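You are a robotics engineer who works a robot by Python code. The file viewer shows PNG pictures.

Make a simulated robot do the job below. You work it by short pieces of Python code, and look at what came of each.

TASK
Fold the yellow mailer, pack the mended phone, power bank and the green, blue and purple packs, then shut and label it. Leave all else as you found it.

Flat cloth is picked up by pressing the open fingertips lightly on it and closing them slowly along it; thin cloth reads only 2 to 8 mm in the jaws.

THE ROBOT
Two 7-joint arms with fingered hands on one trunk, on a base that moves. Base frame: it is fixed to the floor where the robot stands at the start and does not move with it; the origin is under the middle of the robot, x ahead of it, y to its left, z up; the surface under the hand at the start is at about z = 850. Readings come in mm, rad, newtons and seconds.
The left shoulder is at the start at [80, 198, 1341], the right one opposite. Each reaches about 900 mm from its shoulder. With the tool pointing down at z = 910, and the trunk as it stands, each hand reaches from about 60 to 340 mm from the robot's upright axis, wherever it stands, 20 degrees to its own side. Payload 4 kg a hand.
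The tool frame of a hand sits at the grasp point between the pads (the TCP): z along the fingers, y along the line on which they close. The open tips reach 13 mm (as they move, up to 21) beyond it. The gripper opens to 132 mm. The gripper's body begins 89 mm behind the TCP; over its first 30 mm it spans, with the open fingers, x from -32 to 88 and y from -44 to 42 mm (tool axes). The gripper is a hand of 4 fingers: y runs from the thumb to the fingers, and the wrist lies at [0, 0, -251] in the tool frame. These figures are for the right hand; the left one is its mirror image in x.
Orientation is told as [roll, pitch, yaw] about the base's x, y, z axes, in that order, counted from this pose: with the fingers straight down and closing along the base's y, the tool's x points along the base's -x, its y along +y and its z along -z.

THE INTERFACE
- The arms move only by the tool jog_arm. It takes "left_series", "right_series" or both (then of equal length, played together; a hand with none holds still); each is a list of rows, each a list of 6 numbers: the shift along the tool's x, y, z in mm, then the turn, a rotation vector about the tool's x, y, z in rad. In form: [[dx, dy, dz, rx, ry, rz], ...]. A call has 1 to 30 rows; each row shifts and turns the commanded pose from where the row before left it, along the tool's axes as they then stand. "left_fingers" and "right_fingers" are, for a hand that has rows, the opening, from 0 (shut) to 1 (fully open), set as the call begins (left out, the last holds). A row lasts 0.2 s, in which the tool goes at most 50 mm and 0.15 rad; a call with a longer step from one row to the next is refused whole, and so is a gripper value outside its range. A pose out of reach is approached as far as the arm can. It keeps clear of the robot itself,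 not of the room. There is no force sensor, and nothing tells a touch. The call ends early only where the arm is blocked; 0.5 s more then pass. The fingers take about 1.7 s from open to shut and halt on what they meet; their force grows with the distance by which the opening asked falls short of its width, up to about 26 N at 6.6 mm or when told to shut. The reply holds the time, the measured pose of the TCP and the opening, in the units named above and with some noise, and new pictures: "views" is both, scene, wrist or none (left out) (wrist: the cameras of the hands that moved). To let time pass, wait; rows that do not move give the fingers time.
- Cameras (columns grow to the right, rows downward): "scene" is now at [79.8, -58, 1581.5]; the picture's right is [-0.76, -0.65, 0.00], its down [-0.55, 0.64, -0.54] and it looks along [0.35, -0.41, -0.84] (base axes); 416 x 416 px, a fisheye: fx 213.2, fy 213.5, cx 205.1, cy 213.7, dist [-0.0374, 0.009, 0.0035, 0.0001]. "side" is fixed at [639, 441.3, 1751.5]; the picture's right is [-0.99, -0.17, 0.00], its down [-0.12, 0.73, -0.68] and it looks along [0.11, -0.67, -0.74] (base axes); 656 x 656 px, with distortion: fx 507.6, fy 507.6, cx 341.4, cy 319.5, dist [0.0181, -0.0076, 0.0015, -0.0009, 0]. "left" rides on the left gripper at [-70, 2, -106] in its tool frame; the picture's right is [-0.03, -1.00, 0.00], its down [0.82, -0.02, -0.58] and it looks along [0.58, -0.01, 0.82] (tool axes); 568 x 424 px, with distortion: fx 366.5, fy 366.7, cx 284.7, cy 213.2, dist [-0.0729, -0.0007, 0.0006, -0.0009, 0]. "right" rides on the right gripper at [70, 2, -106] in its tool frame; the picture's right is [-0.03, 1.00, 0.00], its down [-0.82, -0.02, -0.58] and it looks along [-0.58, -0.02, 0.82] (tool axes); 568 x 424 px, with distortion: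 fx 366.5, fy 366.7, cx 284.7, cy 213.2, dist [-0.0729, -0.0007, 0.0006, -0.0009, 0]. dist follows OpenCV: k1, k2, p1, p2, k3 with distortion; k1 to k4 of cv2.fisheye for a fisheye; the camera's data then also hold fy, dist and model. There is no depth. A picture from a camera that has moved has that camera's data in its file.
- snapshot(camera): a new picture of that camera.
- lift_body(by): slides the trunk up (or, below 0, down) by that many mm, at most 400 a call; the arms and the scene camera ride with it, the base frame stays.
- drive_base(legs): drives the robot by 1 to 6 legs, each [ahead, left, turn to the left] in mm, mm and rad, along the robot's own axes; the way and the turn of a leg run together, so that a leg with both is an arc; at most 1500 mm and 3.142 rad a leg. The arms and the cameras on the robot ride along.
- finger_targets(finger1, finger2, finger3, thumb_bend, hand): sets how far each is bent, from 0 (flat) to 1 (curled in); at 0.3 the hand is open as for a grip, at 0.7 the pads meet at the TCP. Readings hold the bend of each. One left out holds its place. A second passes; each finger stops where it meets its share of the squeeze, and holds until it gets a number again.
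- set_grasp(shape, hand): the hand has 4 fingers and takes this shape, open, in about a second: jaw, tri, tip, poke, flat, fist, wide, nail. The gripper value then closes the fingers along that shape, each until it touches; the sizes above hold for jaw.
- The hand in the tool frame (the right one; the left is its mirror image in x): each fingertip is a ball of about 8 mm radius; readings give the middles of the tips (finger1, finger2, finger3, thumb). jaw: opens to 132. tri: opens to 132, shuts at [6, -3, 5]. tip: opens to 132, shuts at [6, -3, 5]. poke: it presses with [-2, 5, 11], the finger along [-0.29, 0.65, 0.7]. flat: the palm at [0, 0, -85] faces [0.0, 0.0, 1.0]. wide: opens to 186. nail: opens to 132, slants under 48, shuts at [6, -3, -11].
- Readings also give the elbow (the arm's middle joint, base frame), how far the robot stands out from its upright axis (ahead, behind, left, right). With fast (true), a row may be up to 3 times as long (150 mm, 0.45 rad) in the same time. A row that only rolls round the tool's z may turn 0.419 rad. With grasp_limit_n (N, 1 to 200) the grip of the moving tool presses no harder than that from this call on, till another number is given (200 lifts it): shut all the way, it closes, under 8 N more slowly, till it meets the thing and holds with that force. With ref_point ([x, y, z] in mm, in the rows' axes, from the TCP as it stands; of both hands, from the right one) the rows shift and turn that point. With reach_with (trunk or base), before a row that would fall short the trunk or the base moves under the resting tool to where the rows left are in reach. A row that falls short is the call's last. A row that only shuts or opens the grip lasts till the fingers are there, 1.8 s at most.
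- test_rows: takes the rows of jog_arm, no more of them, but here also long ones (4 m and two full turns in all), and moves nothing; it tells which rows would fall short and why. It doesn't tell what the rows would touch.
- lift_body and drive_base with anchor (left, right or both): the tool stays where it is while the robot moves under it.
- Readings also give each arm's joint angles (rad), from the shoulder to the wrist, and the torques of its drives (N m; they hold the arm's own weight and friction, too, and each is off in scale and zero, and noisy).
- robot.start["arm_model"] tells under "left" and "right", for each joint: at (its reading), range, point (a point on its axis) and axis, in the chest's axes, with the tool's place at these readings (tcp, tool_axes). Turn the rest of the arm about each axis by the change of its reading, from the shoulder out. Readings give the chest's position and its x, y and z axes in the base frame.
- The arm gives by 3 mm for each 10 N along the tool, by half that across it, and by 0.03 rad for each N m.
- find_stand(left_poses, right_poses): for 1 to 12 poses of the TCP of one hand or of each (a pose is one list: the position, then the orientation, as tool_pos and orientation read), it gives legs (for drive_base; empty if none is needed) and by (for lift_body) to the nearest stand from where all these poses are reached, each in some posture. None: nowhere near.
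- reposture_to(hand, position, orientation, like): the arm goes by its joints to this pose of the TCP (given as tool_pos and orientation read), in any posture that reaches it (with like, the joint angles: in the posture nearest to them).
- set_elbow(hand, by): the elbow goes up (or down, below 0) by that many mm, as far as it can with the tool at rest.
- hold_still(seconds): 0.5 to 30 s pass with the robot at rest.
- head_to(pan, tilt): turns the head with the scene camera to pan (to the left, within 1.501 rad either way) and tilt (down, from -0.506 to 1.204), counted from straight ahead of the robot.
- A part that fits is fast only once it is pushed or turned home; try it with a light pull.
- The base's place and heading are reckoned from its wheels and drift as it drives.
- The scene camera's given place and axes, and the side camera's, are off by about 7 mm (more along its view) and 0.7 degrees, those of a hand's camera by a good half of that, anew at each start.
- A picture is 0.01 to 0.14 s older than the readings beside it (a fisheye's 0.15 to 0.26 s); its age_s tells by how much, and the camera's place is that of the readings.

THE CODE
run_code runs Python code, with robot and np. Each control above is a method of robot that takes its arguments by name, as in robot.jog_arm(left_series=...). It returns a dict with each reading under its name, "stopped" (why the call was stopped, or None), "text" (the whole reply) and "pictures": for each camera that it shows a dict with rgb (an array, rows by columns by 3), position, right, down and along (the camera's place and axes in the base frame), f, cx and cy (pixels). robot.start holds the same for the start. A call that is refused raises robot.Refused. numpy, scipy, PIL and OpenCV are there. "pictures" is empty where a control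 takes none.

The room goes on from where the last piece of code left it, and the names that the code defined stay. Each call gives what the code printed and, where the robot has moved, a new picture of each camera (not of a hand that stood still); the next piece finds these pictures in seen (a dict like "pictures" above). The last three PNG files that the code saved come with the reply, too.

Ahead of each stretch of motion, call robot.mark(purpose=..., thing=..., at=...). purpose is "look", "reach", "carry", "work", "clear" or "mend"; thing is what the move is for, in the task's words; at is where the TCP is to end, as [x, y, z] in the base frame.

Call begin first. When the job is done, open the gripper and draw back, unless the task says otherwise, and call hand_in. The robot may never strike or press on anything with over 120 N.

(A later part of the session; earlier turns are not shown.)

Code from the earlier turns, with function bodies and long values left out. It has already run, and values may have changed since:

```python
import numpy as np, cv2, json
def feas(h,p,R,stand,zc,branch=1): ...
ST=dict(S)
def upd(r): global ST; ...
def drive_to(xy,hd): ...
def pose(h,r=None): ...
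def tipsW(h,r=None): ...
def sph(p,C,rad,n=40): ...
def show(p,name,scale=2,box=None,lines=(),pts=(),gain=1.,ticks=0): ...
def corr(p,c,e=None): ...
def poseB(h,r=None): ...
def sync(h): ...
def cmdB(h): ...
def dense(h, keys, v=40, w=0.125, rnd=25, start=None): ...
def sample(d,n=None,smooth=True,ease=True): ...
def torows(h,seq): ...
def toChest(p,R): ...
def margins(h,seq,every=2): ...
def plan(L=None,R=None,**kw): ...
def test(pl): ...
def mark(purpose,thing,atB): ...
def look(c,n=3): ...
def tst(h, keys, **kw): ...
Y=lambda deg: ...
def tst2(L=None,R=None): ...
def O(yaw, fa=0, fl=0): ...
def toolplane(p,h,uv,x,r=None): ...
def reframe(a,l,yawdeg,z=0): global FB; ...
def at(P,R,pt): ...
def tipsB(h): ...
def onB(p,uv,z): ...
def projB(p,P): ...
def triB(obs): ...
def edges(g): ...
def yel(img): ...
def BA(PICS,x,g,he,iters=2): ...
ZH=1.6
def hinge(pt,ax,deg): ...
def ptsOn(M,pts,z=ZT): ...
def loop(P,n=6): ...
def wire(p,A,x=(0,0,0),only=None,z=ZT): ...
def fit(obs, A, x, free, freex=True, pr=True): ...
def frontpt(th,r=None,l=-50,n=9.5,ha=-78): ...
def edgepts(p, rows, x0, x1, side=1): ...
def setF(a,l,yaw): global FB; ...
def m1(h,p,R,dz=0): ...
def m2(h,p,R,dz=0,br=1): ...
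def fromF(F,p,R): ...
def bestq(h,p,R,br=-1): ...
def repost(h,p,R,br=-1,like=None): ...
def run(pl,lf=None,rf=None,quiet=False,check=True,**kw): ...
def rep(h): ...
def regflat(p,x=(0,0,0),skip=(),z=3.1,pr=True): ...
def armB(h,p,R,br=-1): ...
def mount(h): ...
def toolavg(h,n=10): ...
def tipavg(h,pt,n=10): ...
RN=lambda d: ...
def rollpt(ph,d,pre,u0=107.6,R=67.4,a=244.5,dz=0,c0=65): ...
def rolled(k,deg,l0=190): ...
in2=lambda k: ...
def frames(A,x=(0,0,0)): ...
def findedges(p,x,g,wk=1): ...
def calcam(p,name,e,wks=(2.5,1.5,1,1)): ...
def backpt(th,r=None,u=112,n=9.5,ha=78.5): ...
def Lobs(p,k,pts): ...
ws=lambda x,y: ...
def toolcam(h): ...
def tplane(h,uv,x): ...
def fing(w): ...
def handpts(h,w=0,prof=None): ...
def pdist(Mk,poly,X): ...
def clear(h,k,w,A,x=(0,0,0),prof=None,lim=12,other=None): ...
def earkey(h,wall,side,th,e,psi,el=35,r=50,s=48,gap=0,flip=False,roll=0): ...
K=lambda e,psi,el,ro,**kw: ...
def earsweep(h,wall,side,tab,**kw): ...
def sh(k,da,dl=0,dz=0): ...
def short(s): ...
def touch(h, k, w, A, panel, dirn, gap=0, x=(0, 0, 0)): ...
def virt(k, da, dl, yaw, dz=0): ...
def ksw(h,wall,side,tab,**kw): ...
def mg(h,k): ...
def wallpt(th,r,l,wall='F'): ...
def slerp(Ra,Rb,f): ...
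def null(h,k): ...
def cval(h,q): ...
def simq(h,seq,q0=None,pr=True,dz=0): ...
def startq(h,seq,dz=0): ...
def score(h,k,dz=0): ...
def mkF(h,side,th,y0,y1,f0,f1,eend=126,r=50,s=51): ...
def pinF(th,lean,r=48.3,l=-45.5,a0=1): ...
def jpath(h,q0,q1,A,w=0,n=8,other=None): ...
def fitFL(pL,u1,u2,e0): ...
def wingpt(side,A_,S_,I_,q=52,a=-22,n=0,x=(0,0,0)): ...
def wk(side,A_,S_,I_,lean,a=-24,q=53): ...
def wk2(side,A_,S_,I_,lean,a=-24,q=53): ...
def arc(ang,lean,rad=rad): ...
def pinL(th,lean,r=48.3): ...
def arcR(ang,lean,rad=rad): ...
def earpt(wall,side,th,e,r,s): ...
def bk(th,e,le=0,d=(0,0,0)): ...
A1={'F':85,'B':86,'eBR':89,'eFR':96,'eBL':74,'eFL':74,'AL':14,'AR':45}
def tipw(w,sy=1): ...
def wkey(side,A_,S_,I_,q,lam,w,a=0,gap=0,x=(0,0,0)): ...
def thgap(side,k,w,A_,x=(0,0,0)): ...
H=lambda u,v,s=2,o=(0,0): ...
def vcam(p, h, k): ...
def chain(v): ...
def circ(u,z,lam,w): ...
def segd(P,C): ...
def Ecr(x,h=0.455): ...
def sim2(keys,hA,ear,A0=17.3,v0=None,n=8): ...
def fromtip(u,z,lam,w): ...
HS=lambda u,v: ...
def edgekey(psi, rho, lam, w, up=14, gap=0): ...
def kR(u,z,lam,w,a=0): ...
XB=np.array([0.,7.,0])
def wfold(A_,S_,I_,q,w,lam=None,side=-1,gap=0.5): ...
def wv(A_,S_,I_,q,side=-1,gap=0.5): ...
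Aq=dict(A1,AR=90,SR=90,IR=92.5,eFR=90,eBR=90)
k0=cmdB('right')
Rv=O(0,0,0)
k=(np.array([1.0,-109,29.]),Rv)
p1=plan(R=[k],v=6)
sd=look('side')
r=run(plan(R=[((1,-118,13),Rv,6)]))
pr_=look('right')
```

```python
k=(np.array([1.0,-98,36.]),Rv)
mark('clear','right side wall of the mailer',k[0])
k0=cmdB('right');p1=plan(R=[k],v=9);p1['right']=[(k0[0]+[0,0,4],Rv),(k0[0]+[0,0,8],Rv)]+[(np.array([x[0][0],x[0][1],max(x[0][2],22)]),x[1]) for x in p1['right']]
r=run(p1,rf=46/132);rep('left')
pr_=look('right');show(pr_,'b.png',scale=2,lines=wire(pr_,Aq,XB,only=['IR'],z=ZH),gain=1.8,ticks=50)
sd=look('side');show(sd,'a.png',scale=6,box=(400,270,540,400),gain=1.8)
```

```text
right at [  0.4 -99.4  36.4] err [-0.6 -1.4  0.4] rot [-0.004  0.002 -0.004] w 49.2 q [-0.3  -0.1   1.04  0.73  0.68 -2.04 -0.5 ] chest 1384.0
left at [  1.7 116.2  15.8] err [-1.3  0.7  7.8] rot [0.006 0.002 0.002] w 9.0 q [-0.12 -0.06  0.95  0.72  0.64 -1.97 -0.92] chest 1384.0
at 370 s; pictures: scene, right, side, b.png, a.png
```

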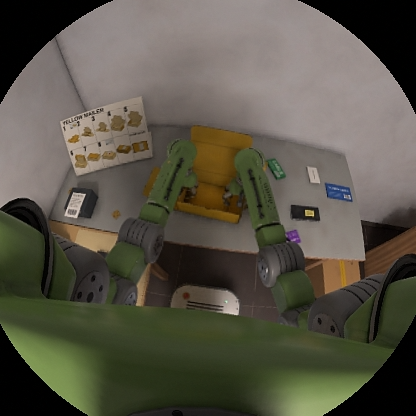

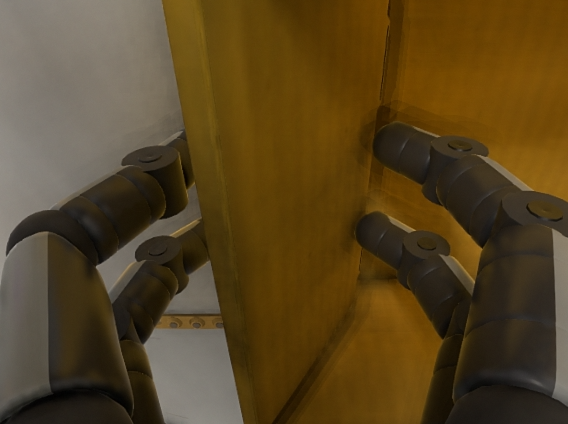

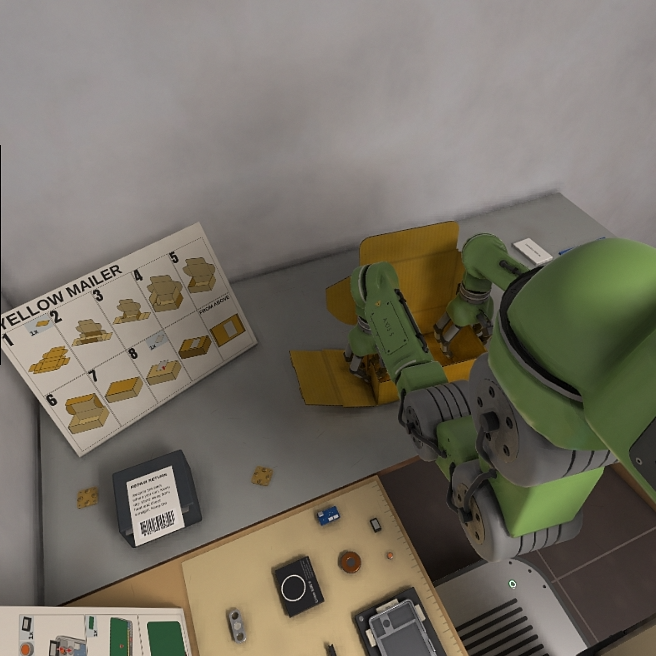

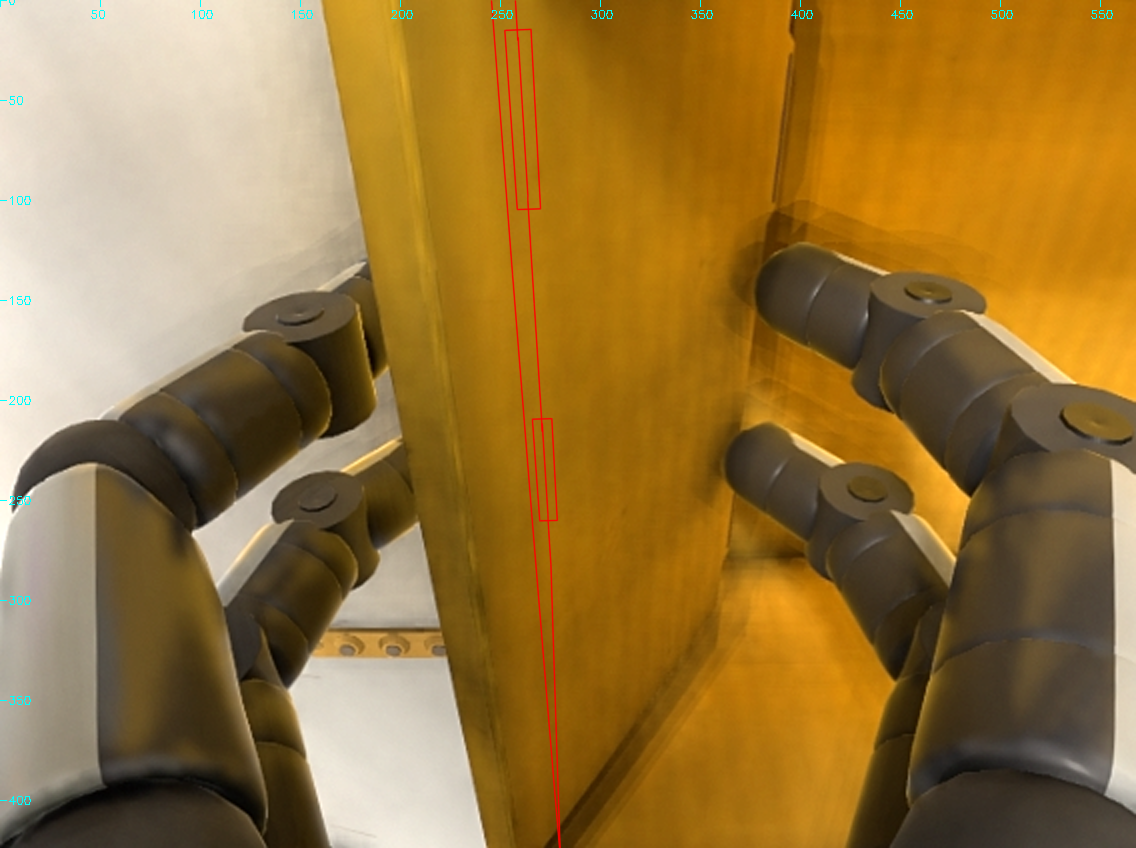

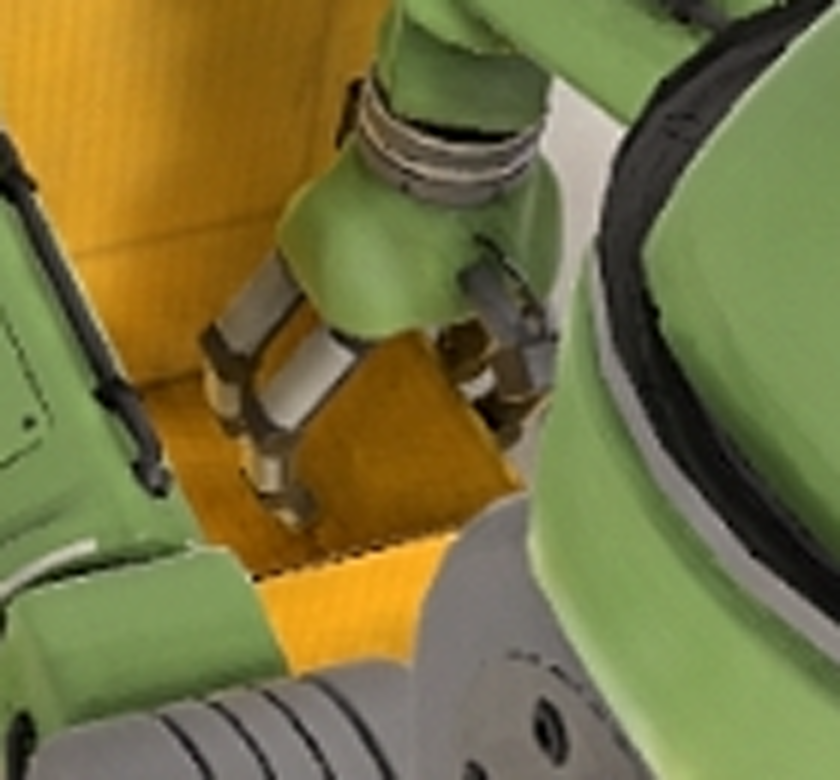

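```python
print(tipsB('right').round(1),ST['right_fingertips'])
pr_=look('right',8);show(pr_,'b.png',scale=7,box=(340,0,460,130),gain=2.2,ticks=20)
sd=look('side',10);show(sd,'a.png',scale=5,box=(0,230,260,450),gain=1.6)
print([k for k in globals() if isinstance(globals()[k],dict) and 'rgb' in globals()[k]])
```

```text
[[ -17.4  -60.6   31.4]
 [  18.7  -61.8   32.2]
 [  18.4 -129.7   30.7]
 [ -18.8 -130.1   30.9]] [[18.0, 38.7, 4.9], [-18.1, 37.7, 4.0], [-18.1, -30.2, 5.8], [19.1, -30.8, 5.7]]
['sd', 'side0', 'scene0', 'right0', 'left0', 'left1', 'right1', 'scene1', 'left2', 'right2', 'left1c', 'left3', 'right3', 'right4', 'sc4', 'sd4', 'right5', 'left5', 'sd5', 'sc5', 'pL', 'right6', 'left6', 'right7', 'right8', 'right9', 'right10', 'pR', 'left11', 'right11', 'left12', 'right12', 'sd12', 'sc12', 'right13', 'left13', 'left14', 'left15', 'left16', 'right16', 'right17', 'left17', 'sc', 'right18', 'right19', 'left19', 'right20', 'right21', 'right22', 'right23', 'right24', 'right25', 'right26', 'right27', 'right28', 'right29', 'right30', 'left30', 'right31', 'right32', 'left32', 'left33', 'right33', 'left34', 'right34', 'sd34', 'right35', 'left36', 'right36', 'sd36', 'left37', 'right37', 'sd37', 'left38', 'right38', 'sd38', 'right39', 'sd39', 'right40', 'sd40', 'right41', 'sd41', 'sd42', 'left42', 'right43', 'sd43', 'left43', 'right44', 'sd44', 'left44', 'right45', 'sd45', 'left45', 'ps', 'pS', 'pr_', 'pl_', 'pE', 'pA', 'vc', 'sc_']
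at 370 s; pictures: b.png, a.png
```

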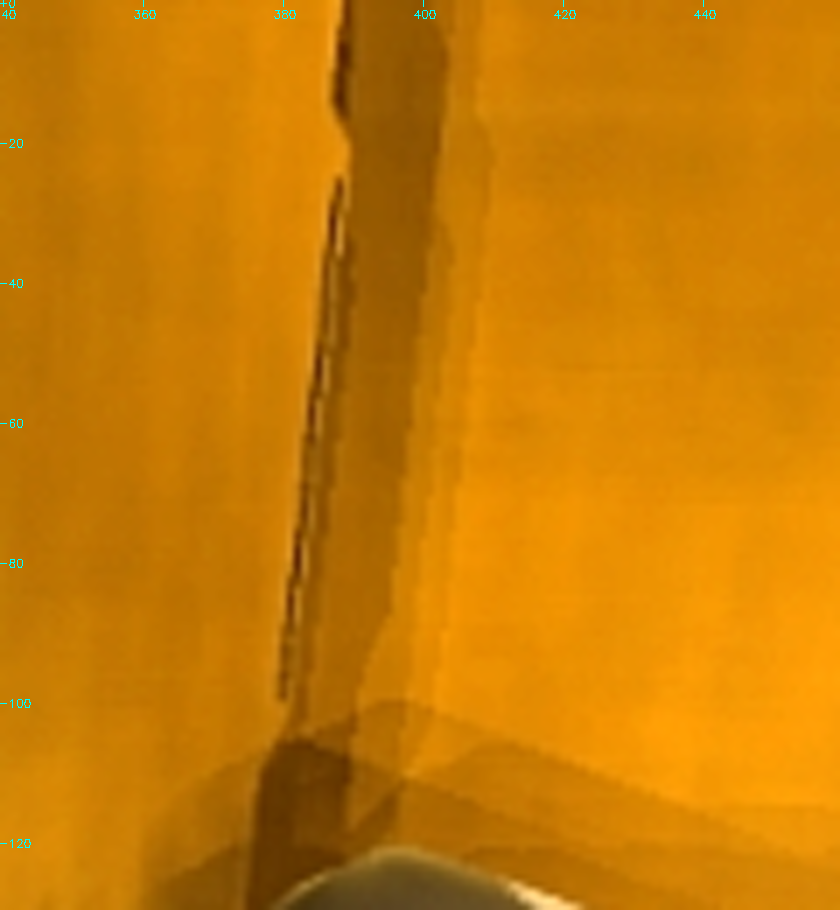

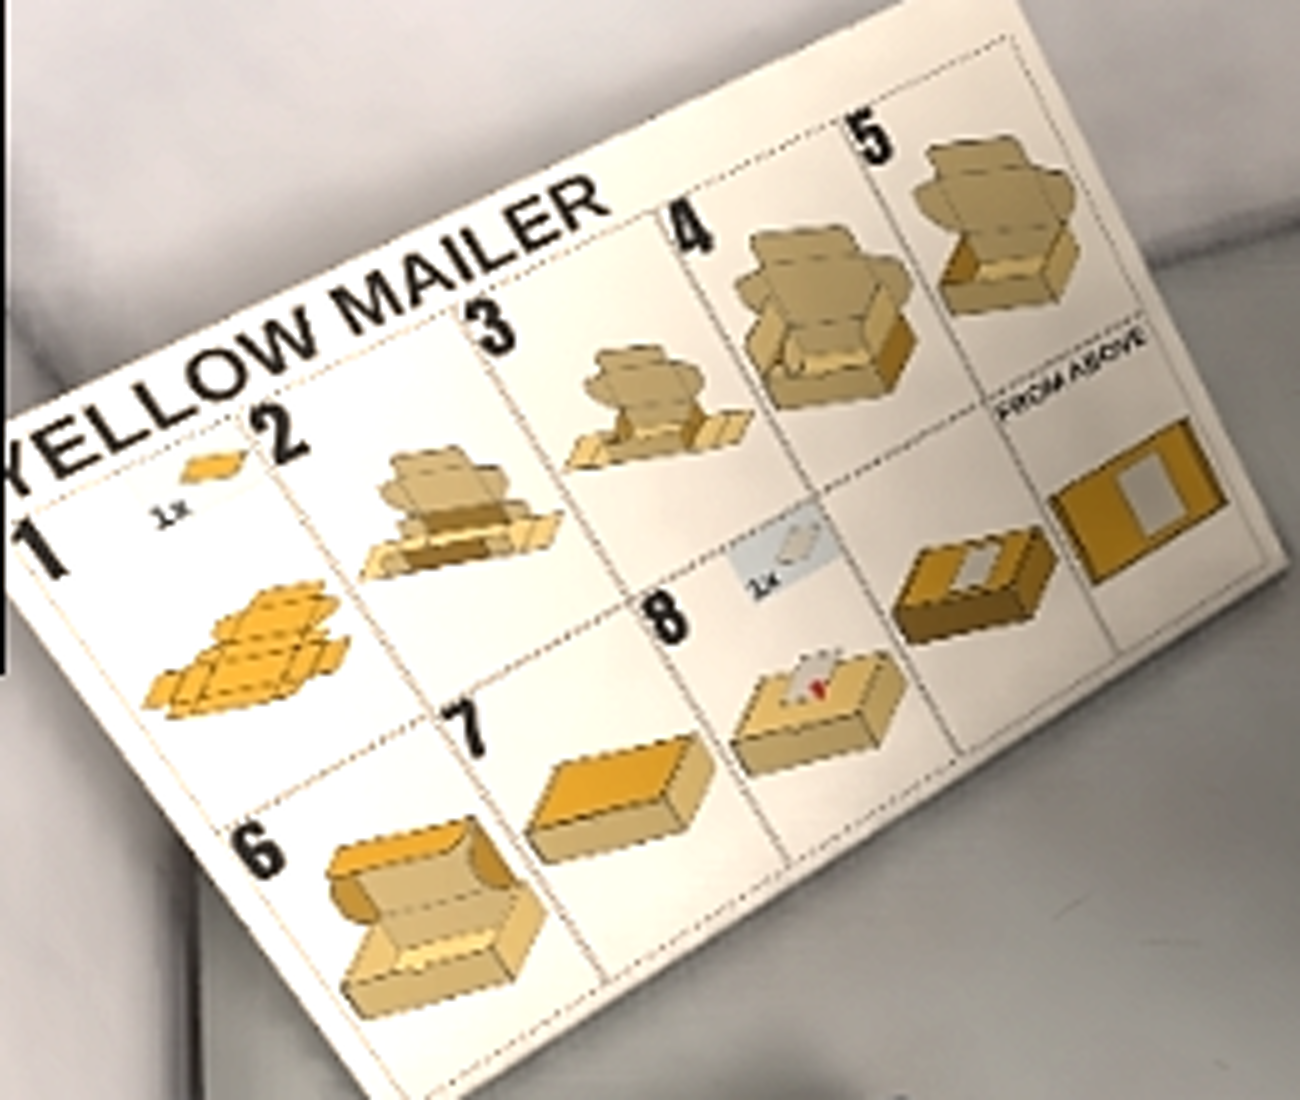

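```python
mark('work','right inner wall of the mailer, tabs into the slots',(1,-111,20))
r=run(plan(R=[((1,-103,28),O(0,0,6),7)]),rf=30/132,grasp_limit_n=200)
print(tipsB('right').round(1),r['right_joint torques'])
k=at((1,-110.5,18.5),O(0,0,12),(0,0,2))
p1=plan(R=[k],v=6,w=0.05);p1['right']+=[k]*3
r=run(p1,rf=0,grasp_limit_n=200)
print(tipsB('right').round(1),r['right_joint torques'],r['right_fingertips'],r['right_bend'])
pr_=look('right');show(pr_,'b.png',scale=2,lines=wire(pr_,Aq,XB,only=['IR','SR'],z=ZH),gain=1.8,ticks=50)
```

```text
right at [  -0.2 -104.1   28. ] err [-1.2 -1.1  0. ] rot [ 0.    -0.001 -0.005] w 30.0 q [-0.23 -0.15  1.03  0.77  0.75 -1.97 -0.6 ] chest 1384.0
[[ -17.9  -82.1   26.6]
 [  17.9  -80.8   26.4]
 [  17.8 -122.    23.1]
 [ -19.4 -121.5   22.3]] [0.13, 11.86, 11.75, 5.19, 0.68, 0.23, -0.05]
right at [   0.5 -113.1   23.6] err [-0.5 -2.2  3.1] rot [-0.003 -0.007 -0.001] w 14.4 q [-0.16 -0.19  1.02  0.8   0.82 -1.93 -0.69] chest 1384.5
[[ -17.7 -100.5   23.2]
 [  17.8 -100.1   24. ]
 [  18.6 -120.3   21.1]
 [ -18.9 -118.4   20.2]] [0.51, 9.41, 8.23, 3.04, 0.23, 0.37, 0.17] [[18.2, 12.3, 2.8], [-17.3, 12.8, 2.4], [-18.1, -7.6, 1.1], [19.4, -5.9, 2.1]] [0.68, 0.69, 0.72, 0.68]
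at 373 s; pictures: scene, right, side, b.png
```

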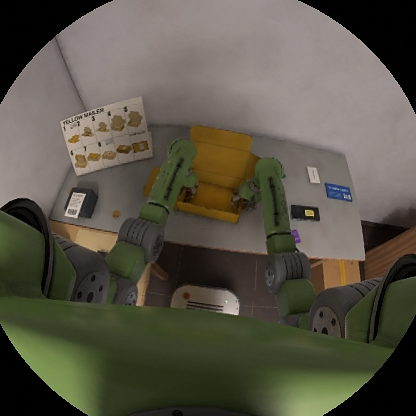

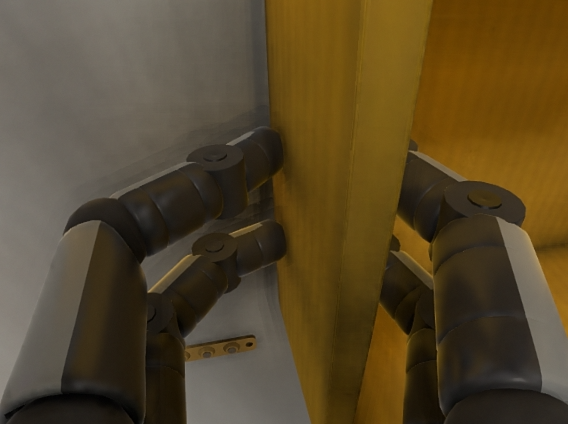

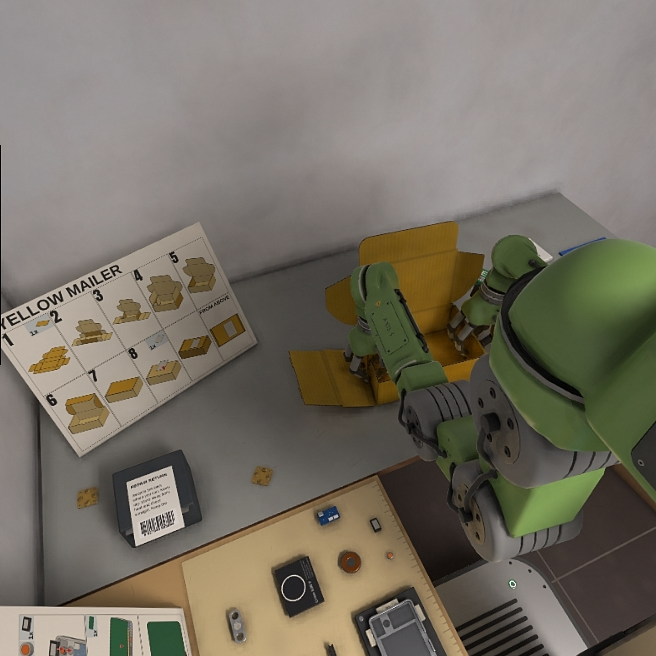

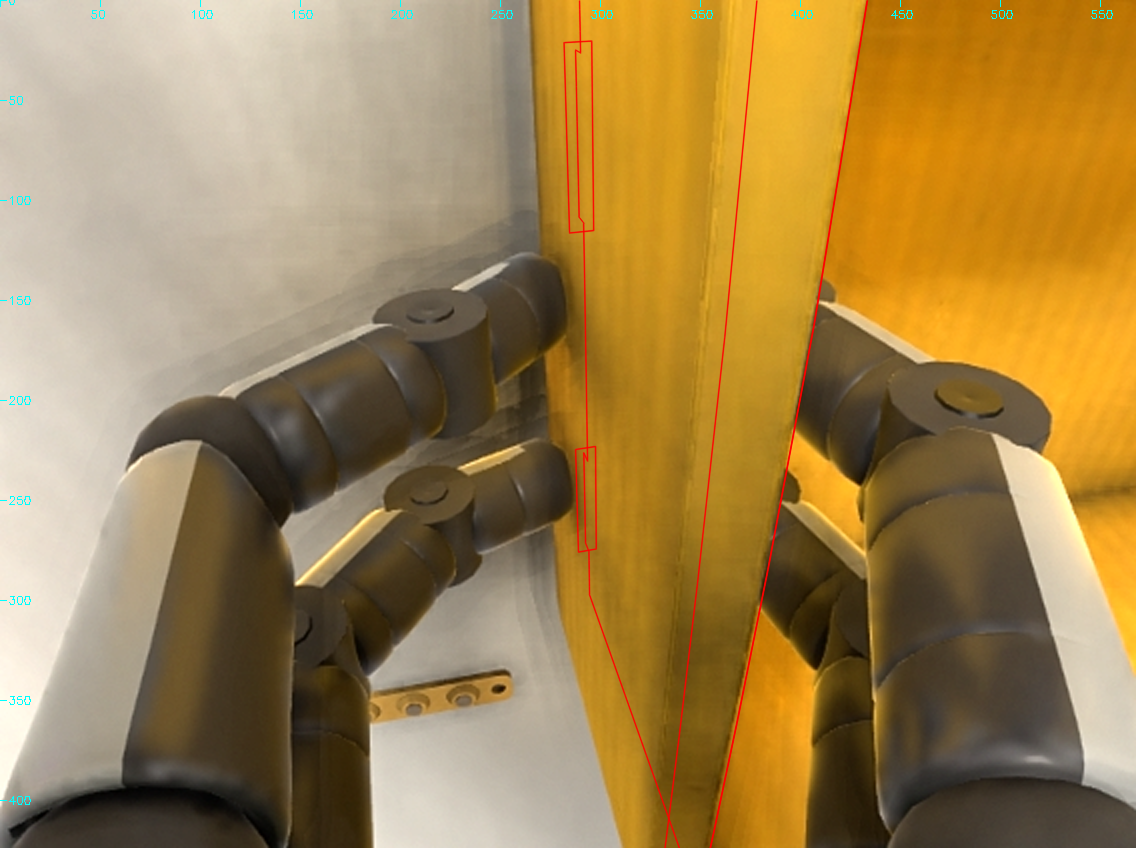

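```python
PP=(0,3,2)
k1=at((1,-110,20),O(0,0,23),PP);k2=at((1,-110.5,14),O(0,0,27),PP)
mark('work','right inner wall of the mailer, tabs into the slots',k2[0])
r=run(plan(R=[k1,k2],v=4,w=0.05));rep('left')
print(tipsB('right').round(1),r['right_joint torques'],r['right_fingertips'],r['right_bend'])
pr_=look('right');show(pr_,'b.png',scale=2,lines=wire(pr_,Aq,XB,only=['IR','SR'],z=ZH),gain=1.8,ticks=50)
sd=look('side');show(sd,'a.png',scale=6,box=(400,270,540,400),gain=1.8)
```

```text
right at [   1.2 -115.3   21.5] err [ 0.2 -1.2  7.1] rot [-0.025 -0.007 -0.005] w 14.9 q [-0.02 -0.21  0.99  0.81  1.04 -1.87 -0.87] chest 1385.7
left at [  1.3 116.5  15.8] err [-1.7  1.   7.8] rot [ 0.005 -0.    -0.   ] w 9.0 q [-0.12 -0.05  0.95  0.71  0.64 -1.96 -0.92] chest 1385.7
[[ -17.  -100.6   23.6]
 [  19.2 -101.2   25.3]
 [  19.4 -121.3   19.3]
 [ -17.5 -119.2   18.4]] [1.94, 5.98, 5.34, 1.16, -1.19, 0.18, 0.07] [[18.3, 14.2, 4.3], [-18.0, 14.4, 2.8], [-18.2, -6.3, -0.4], [18.7, -4.9, 0.9]] [0.67, 0.67, 0.72, 0.68]
at 375 s; pictures: scene, right, side, b.png, a.png
```

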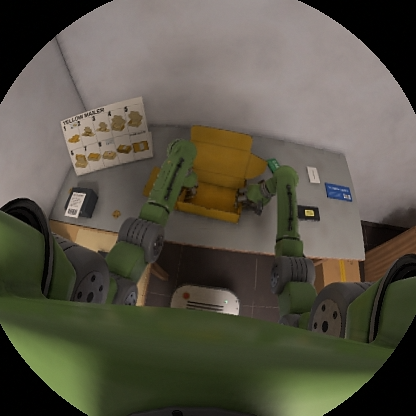

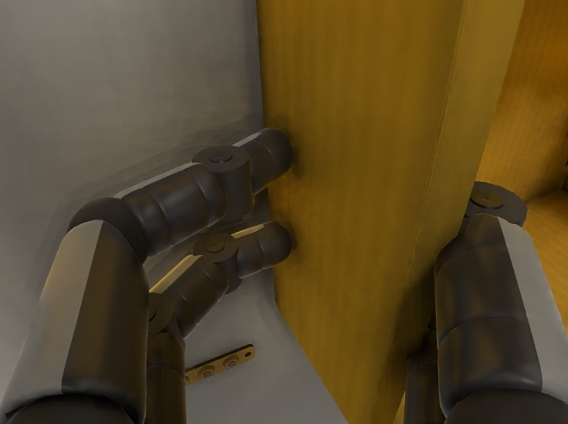

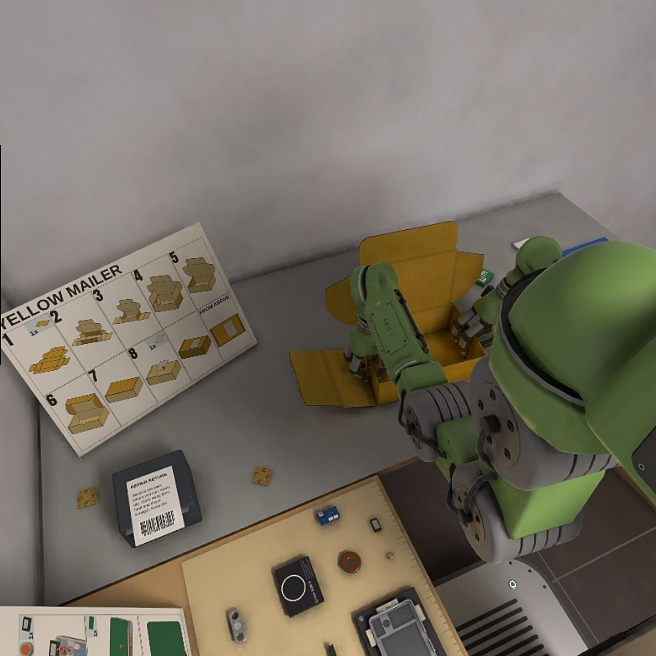

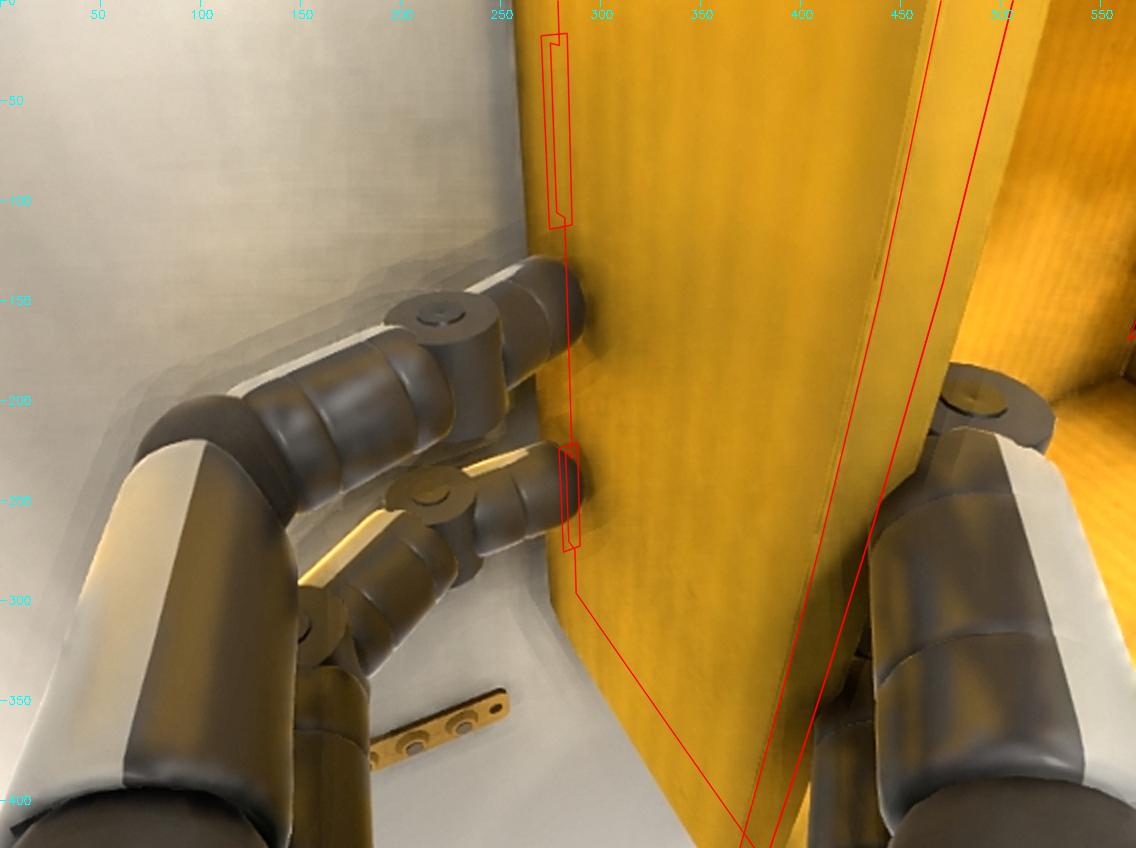

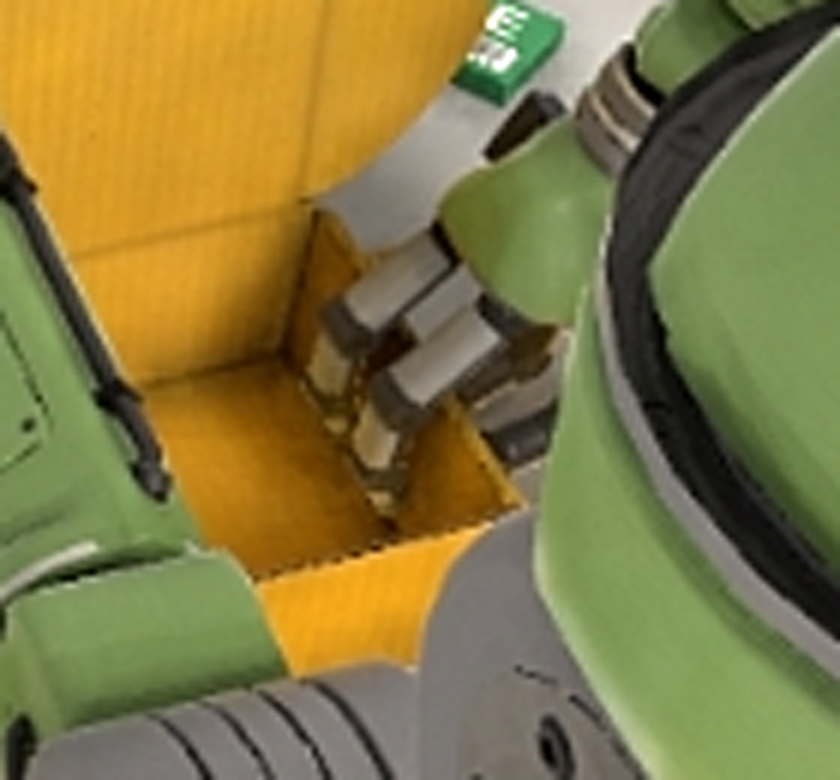

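```python
prA=pr_
k2=at((1,-111,6.5),O(0,0,28.5),PP)
r=run(plan(R=[k2],v=3,w=0.05));rep('left')
print(tipsB('right').round(1),r['right_joint torques'],r['right_fingertips'],r['right_bend'])
pr_=look('right');show(pr_,'b.png',scale=2,lines=wire(pr_,Aq,XB,only=['IR','SR'],z=ZH),gain=1.8,ticks=50)
```

```text
right at [-1.000e-01 -1.164e+02  2.100e+01] err [-1.1 -1.9 14.2] rot [-0.035 -0.012 -0.007] w 16.6 q [-0.   -0.2   0.98  0.81  1.05 -1.86 -0.89] chest 1384.9
left at [  2.  117.3  16.1] err [-1.   1.8  8.1] rot [ 0.005 -0.002  0.001] w 9.0 q [-0.12 -0.05  0.95  0.71  0.64 -1.96 -0.92] chest 1384.9
[[ -18.5 -101.6   24.9]
 [  18.3 -101.    24.9]
 [  18.3 -121.4   19.4]
 [ -19.2 -120.3   19. ]] [3.01, 2.21, -0.74, -2.68, -2.69, -0.21, 0.02] [[18.4, 15.0, 2.9], [-18.4, 15.6, 3.7], [-18.4, -5.1, -0.5], [19.1, -4.3, -0.2]] [0.66, 0.66, 0.73, 0.68]
at 376 s; pictures: scene, side, b.png
```

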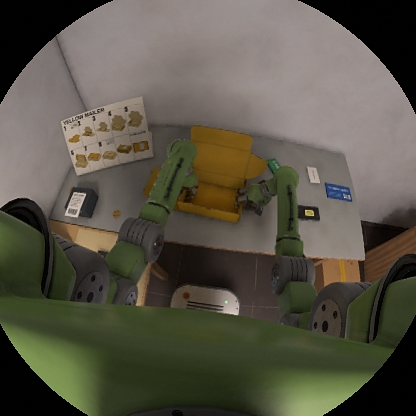

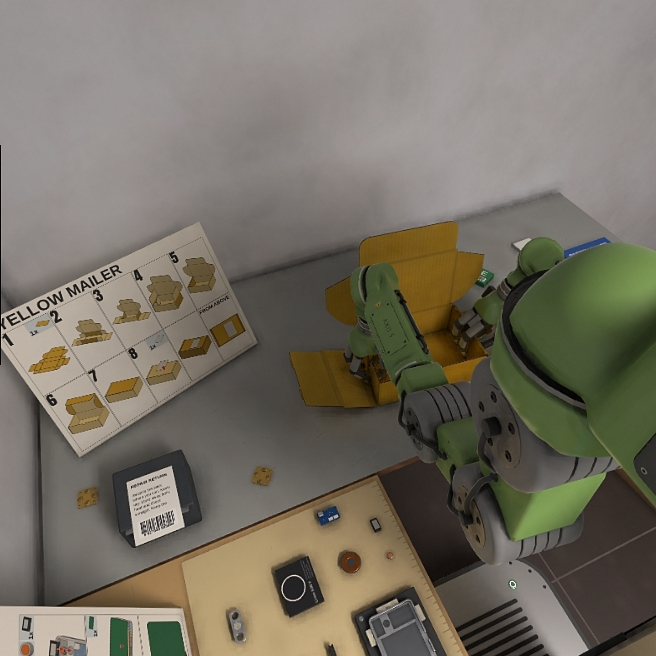

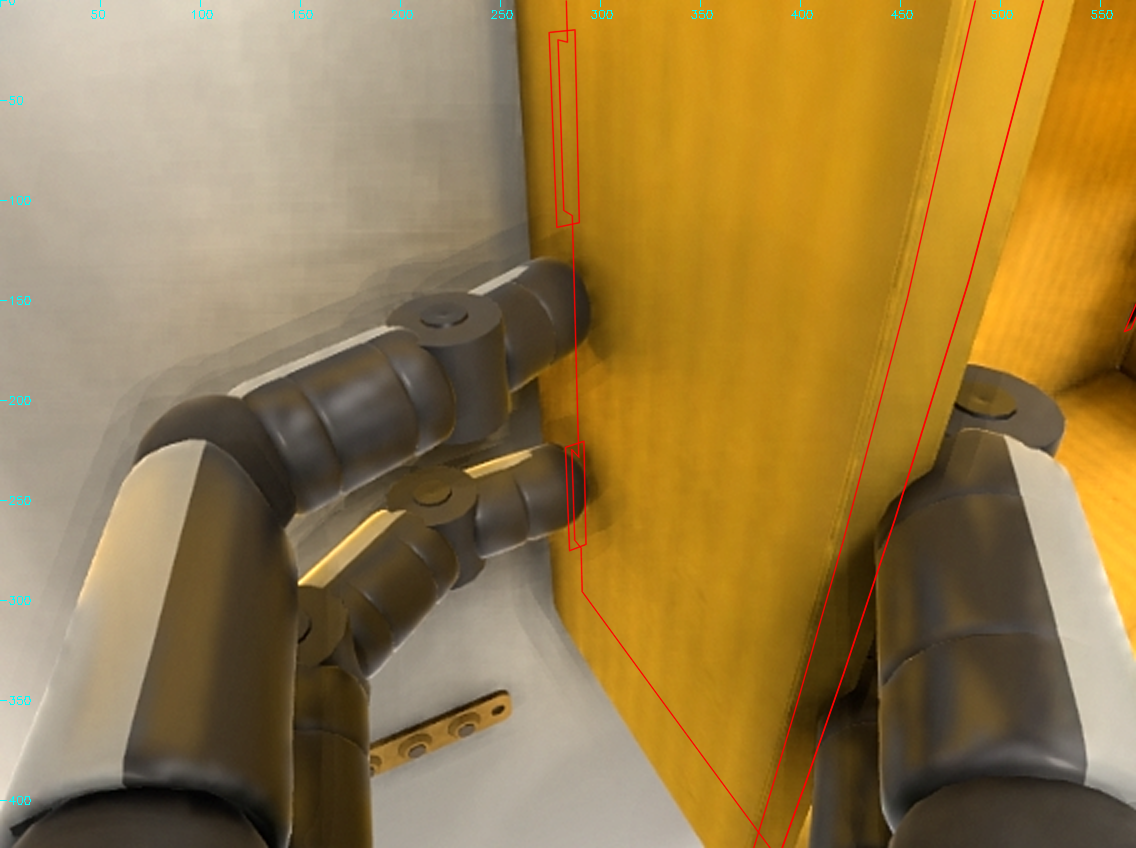

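```python
k1=at((1,-110.5,19),O(0,0,22),PP);k2=(np.array([1,-105,25.]),O(0,0,3))
mark('clear','right side wall of the mailer',k2[0])
run(plan(R=[k1],v=7,w=0.08),quiet=True)
r=run(plan(R=[k2],v=6,w=0.1),rf=30/132);rep('left')
print(tipsB('right').round(1),r['right_joint torques'],r['right_fingertips'],r['right_bend'])
pr_=look('right');show(pr_,'b.png',scale=2,lines=wire(pr_,Aq,XB,only=['IR','SR'],z=ZH),gain=1.8,ticks=50)
sd=look('side');show(sd,'a.png',scale=6,box=(400,270,540,400),gain=1.8)
```

```text
right at [  -1.6 -106.3   25.2] err [-2.6 -1.3  0.2] rot [-0.003 -0.001 -0.006] w 34.9 q [-0.26 -0.14  1.03  0.75  0.7  -1.98 -0.56] chest 1384.9
left at [  2.1 115.4  14.6] err [-0.9 -0.1  6.6] rot [ 0.006  0.002 -0.   ] w 9.1 q [-0.12 -0.06  0.96  0.72  0.64 -1.97 -0.92] chest 1384.9
[[ -19.4  -78.    21.6]
 [  16.6  -79.    21.3]
 [  16.6 -129.3   18.5]
 [ -20.2 -128.9   18.7]] [0.87, 11.26, 11.61, 5.29, 0.05, -0.09, 0.03] [[18.0, 28.0, 5.0], [-18.0, 27.2, 5.3], [-18.3, -23.2, 5.6], [18.5, -23.0, 5.4]] [0.58, 0.58, 0.61, 0.6]
at 378 s; pictures: scene, right, side, b.png, a.png
```

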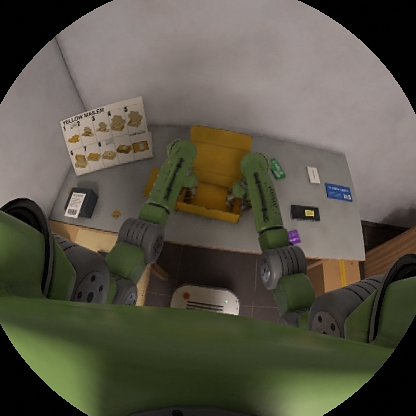

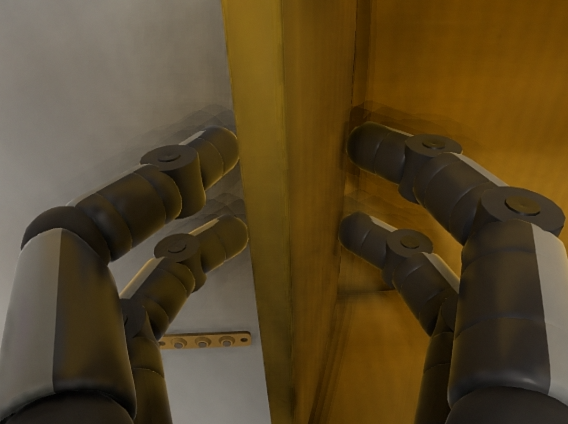

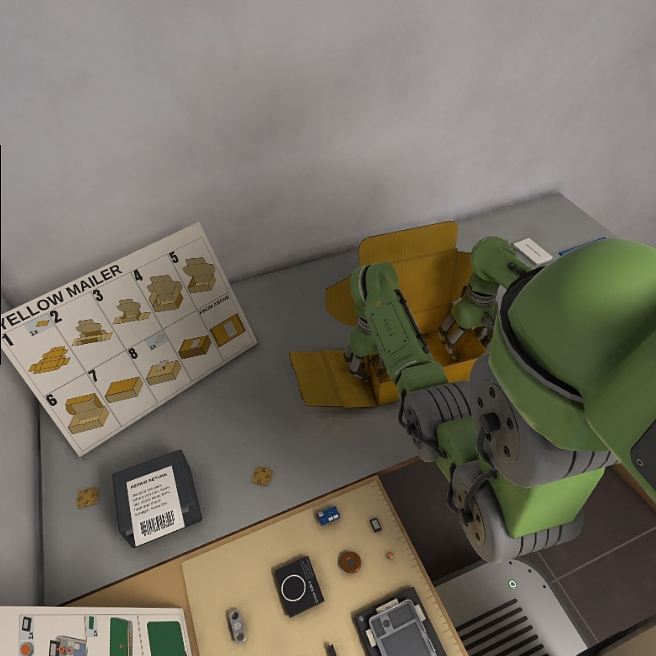

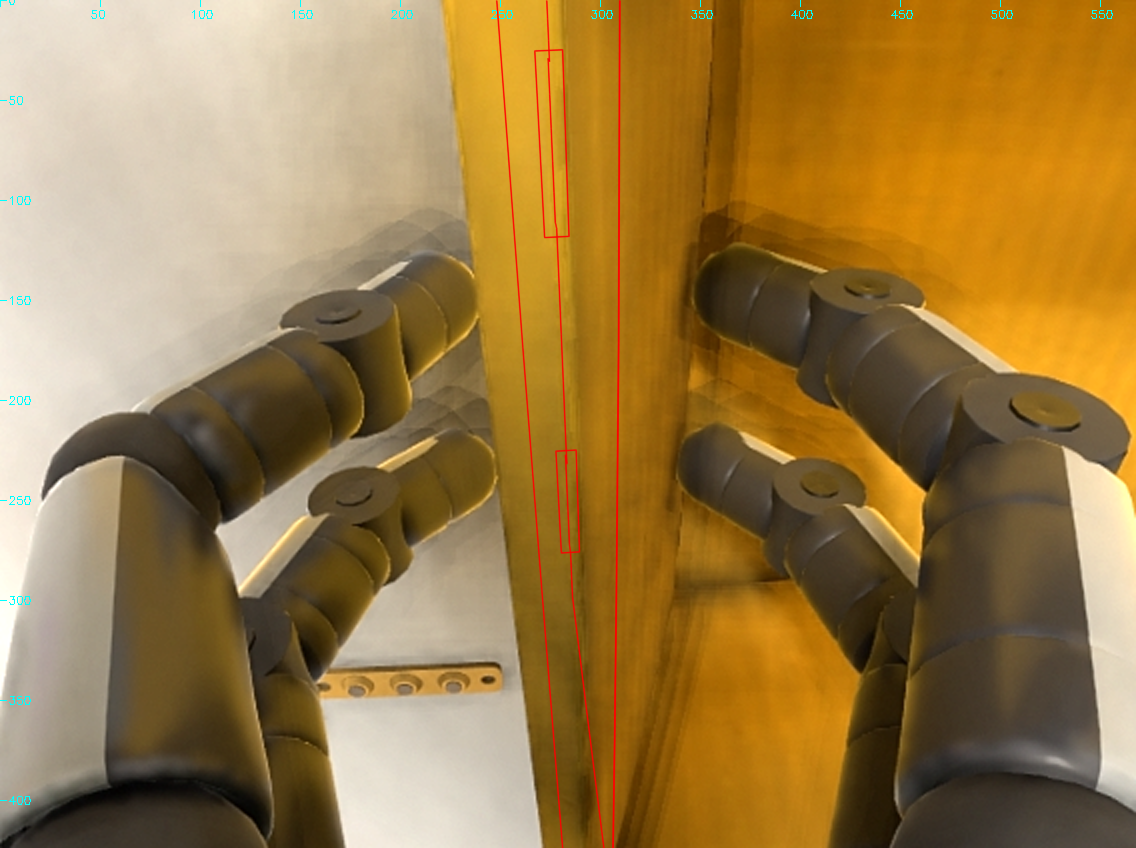

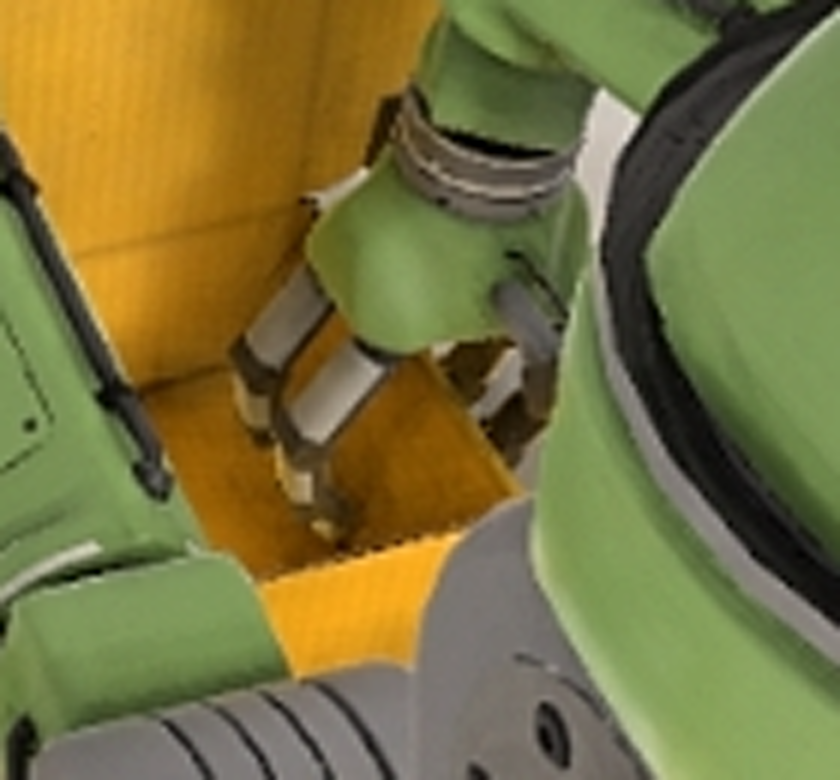

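```python
Rs_=O(0,18,15);kS=at((-2,-111,26),Rs_,(0,2,2))
Aq=dict(A1,AR=90,SR=88,IR=94,eFR=90,eBR=90)
print('R',kS[0].round(1),clear('right',kS,5,Aq,XB,lim=14));simq('right',[kS])
for lam,fa,a0 in ((35,8,36),(28,8,36),(25,10,38),(20,10,38)):
    RP_=O(180,fa,-lam);kT=at((a0,-108.5,88.5),RP_,(0,4,3))
    print(lam,fa,kT[0].round(0),clear('left',kT,0,Aq,XB,lim=25,other=(kS,5)));simq('left',[kT])
```

```text
R [  -2.5 -113.4   27.3] IR:f2.0 -6.0, eBR:f2.0 -2.0, eFR:f1.0 -0.6, AR:th.0 -0.3, SR:f1.2.25 3.2, table:th.0 6.8, base:th.0 7.0
right margin 0.66 
   body 157 
   end [-0.18 -0.46  1.    1.16  0.63 -1.58 -0.85]
35 8 [  36. -104.   89.] IR:th.0 -5.4, SR:th.0 -4.0, HAND th.0.5-f2.1.75 -3, AR:f1.0 -0.0, eBR:th.0 2.7, Lid:f3.0 16.9, B:f3.0 17.0, dR:f3.0 17.0, eFR:th.0 21.2, T:wrist 23.3
left margin 0.69 
   body 197 
   end [-0.28 -0.01  0.96  0.72  1.1  -1.72 -0.87]
28 8 [  36. -104.   89.] IR:th.0 -4.4, SR:th.0 -2.9, HAND th.0.75-f2.2 -2, AR:f1.0 -0.7, eBR:th.0 4.1, Lid:f3.0 17.0, dR:f3.0 17.3, B:f3.0 17.3, eFR:th.0 22.0
left margin 0.66 
   body 197 
   end [-0.33 -0.01  1.    0.71  0.98 -1.75 -0.78]
25 10 [  38. -104.   90.] IR:th.0 -4.0, SR:f1.0 -3.0, AR:f1.0 -1.6, HAND th.0.75-f2.2 -0, eBR:th.0 3.8, Lid:f3.0 15.0, dR:f3.0 15.4, B:f3.0 15.6, eFR:th.0 23.8
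left margin 0.65 
   body 196 
   end [-0.36 -0.02  1.01  0.73  0.9  -1.73 -0.76]
20 10 [  38. -104.   90.] SR:f1.0 -3.5, IR:th.0 -3.4, AR:f1.0 -2.0, HAND th.0.75-f2.2 -0, eBR:th.0 4.7, Lid:f3.0 15.1, dR:f3.0 15.6, B:f3.0 16.0, eFR:th.0 24.4
left margin 0.66 
   body 197 
   end [-0.4   0.    1.    0.74  0.82 -1.77 -0.7 ]
at 378 s; pictures: none, as the robot has not moved
```

```python
Rs_=O(0,22,12);kS=at((-9,-111.5,27),Rs_,(0,2,2))
RP_=O(180,6,-28);kT=at((43,-105.5,88.5),RP_,(0,-4.3,3))
print(clear('left',kT,0,Aq,XB,lim=25,other=(kS,5)));simq('right',[kS]);simq('left',[kT])
mark('work','right inner wall of the mailer, tabs into the slots',kS[0])
km=at((-9,-107,27),O(0,20,10),(0,2,2))
r=run(plan(R=[km],v=5,w=0.08),rf=22/132,grasp_limit_n=200)
print(tipsB('right').round(1))
p1=plan(R=[kS],v=5,w=0.05);p1['right']+=[kS]*3
r=run(p1,rf=0,grasp_limit_n=200);rep('left')
print(tipsB('right').round(1),r['right_joint torques'],r['right_fingertips'],r['right_bend'])
pr_=look('right');show(pr_,'b.png',scale=2,lines=wire(pr_,Aq,XB,only=['IR','SR'],z=ZH),gain=1.8,ticks=50)
```

```text
SR:th.0 -5.3, IR:th.0 -4.0, AR:th.0 0.7, eBR:th.0 2.4, dR:f3.0 10.4, Lid:f3.0 10.5, B:f3.0 12.0, T:wrist 13.1, HAND th.1-f2.2 15
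right margin 0.62 
   body 155 
   end [-0.24 -0.54  1.    1.23  0.51 -1.51 -0.82]
left margin 0.62 
   body 202 
   end [-0.33  0.07  0.97  0.65  1.   -1.77 -0.77]
right at [ -11.6 -111.4   28.9] err [-1.9 -2.1  0.4] rot [-0.003 -0.005 -0.002] w 22.2 q [-0.26 -0.52  1.03  1.18  0.5  -1.56 -0.76] chest 1384.9
[[ -26.3  -91.1   20.6]
 [   6.8  -91.4   33.7]
 [   7.9 -130.4   26.9]
 [ -26.5 -128.7   14.3]]
right at [ -11.  -117.2   29. ] err [-1.4 -3.3  0.6] rot [-0.012 -0.    -0.007] w 6.9 q [-0.24 -0.55  1.01  1.22  0.49 -1.51 -0.8 ] chest 1386.4
left at [  2.3 114.9  14.5] err [-0.7 -0.6  6.5] rot [ 0.007  0.003 -0.002] w 9.5 q [-0.12 -0.06  0.95  0.72  0.64 -1.97 -0.92] chest 1386.4
[[ -26.9 -102.5   21.7]
 [   6.9 -102.6   35.1]
 [   7.7 -121.    31.9]
 [ -26.7 -121.1   19.3]] [-1.97, 8.45, 11.47, 6.06, 1.49, 0.98, 0.18] [[18.0, 13.6, 3.4], [-18.3, 14.9, 3.7], [-18.6, -3.8, 3.6], [18.0, -5.1, 2.4]] [0.67, 0.66, 0.72, 0.71]
at 382 s; pictures: scene, right, side, b.png
```

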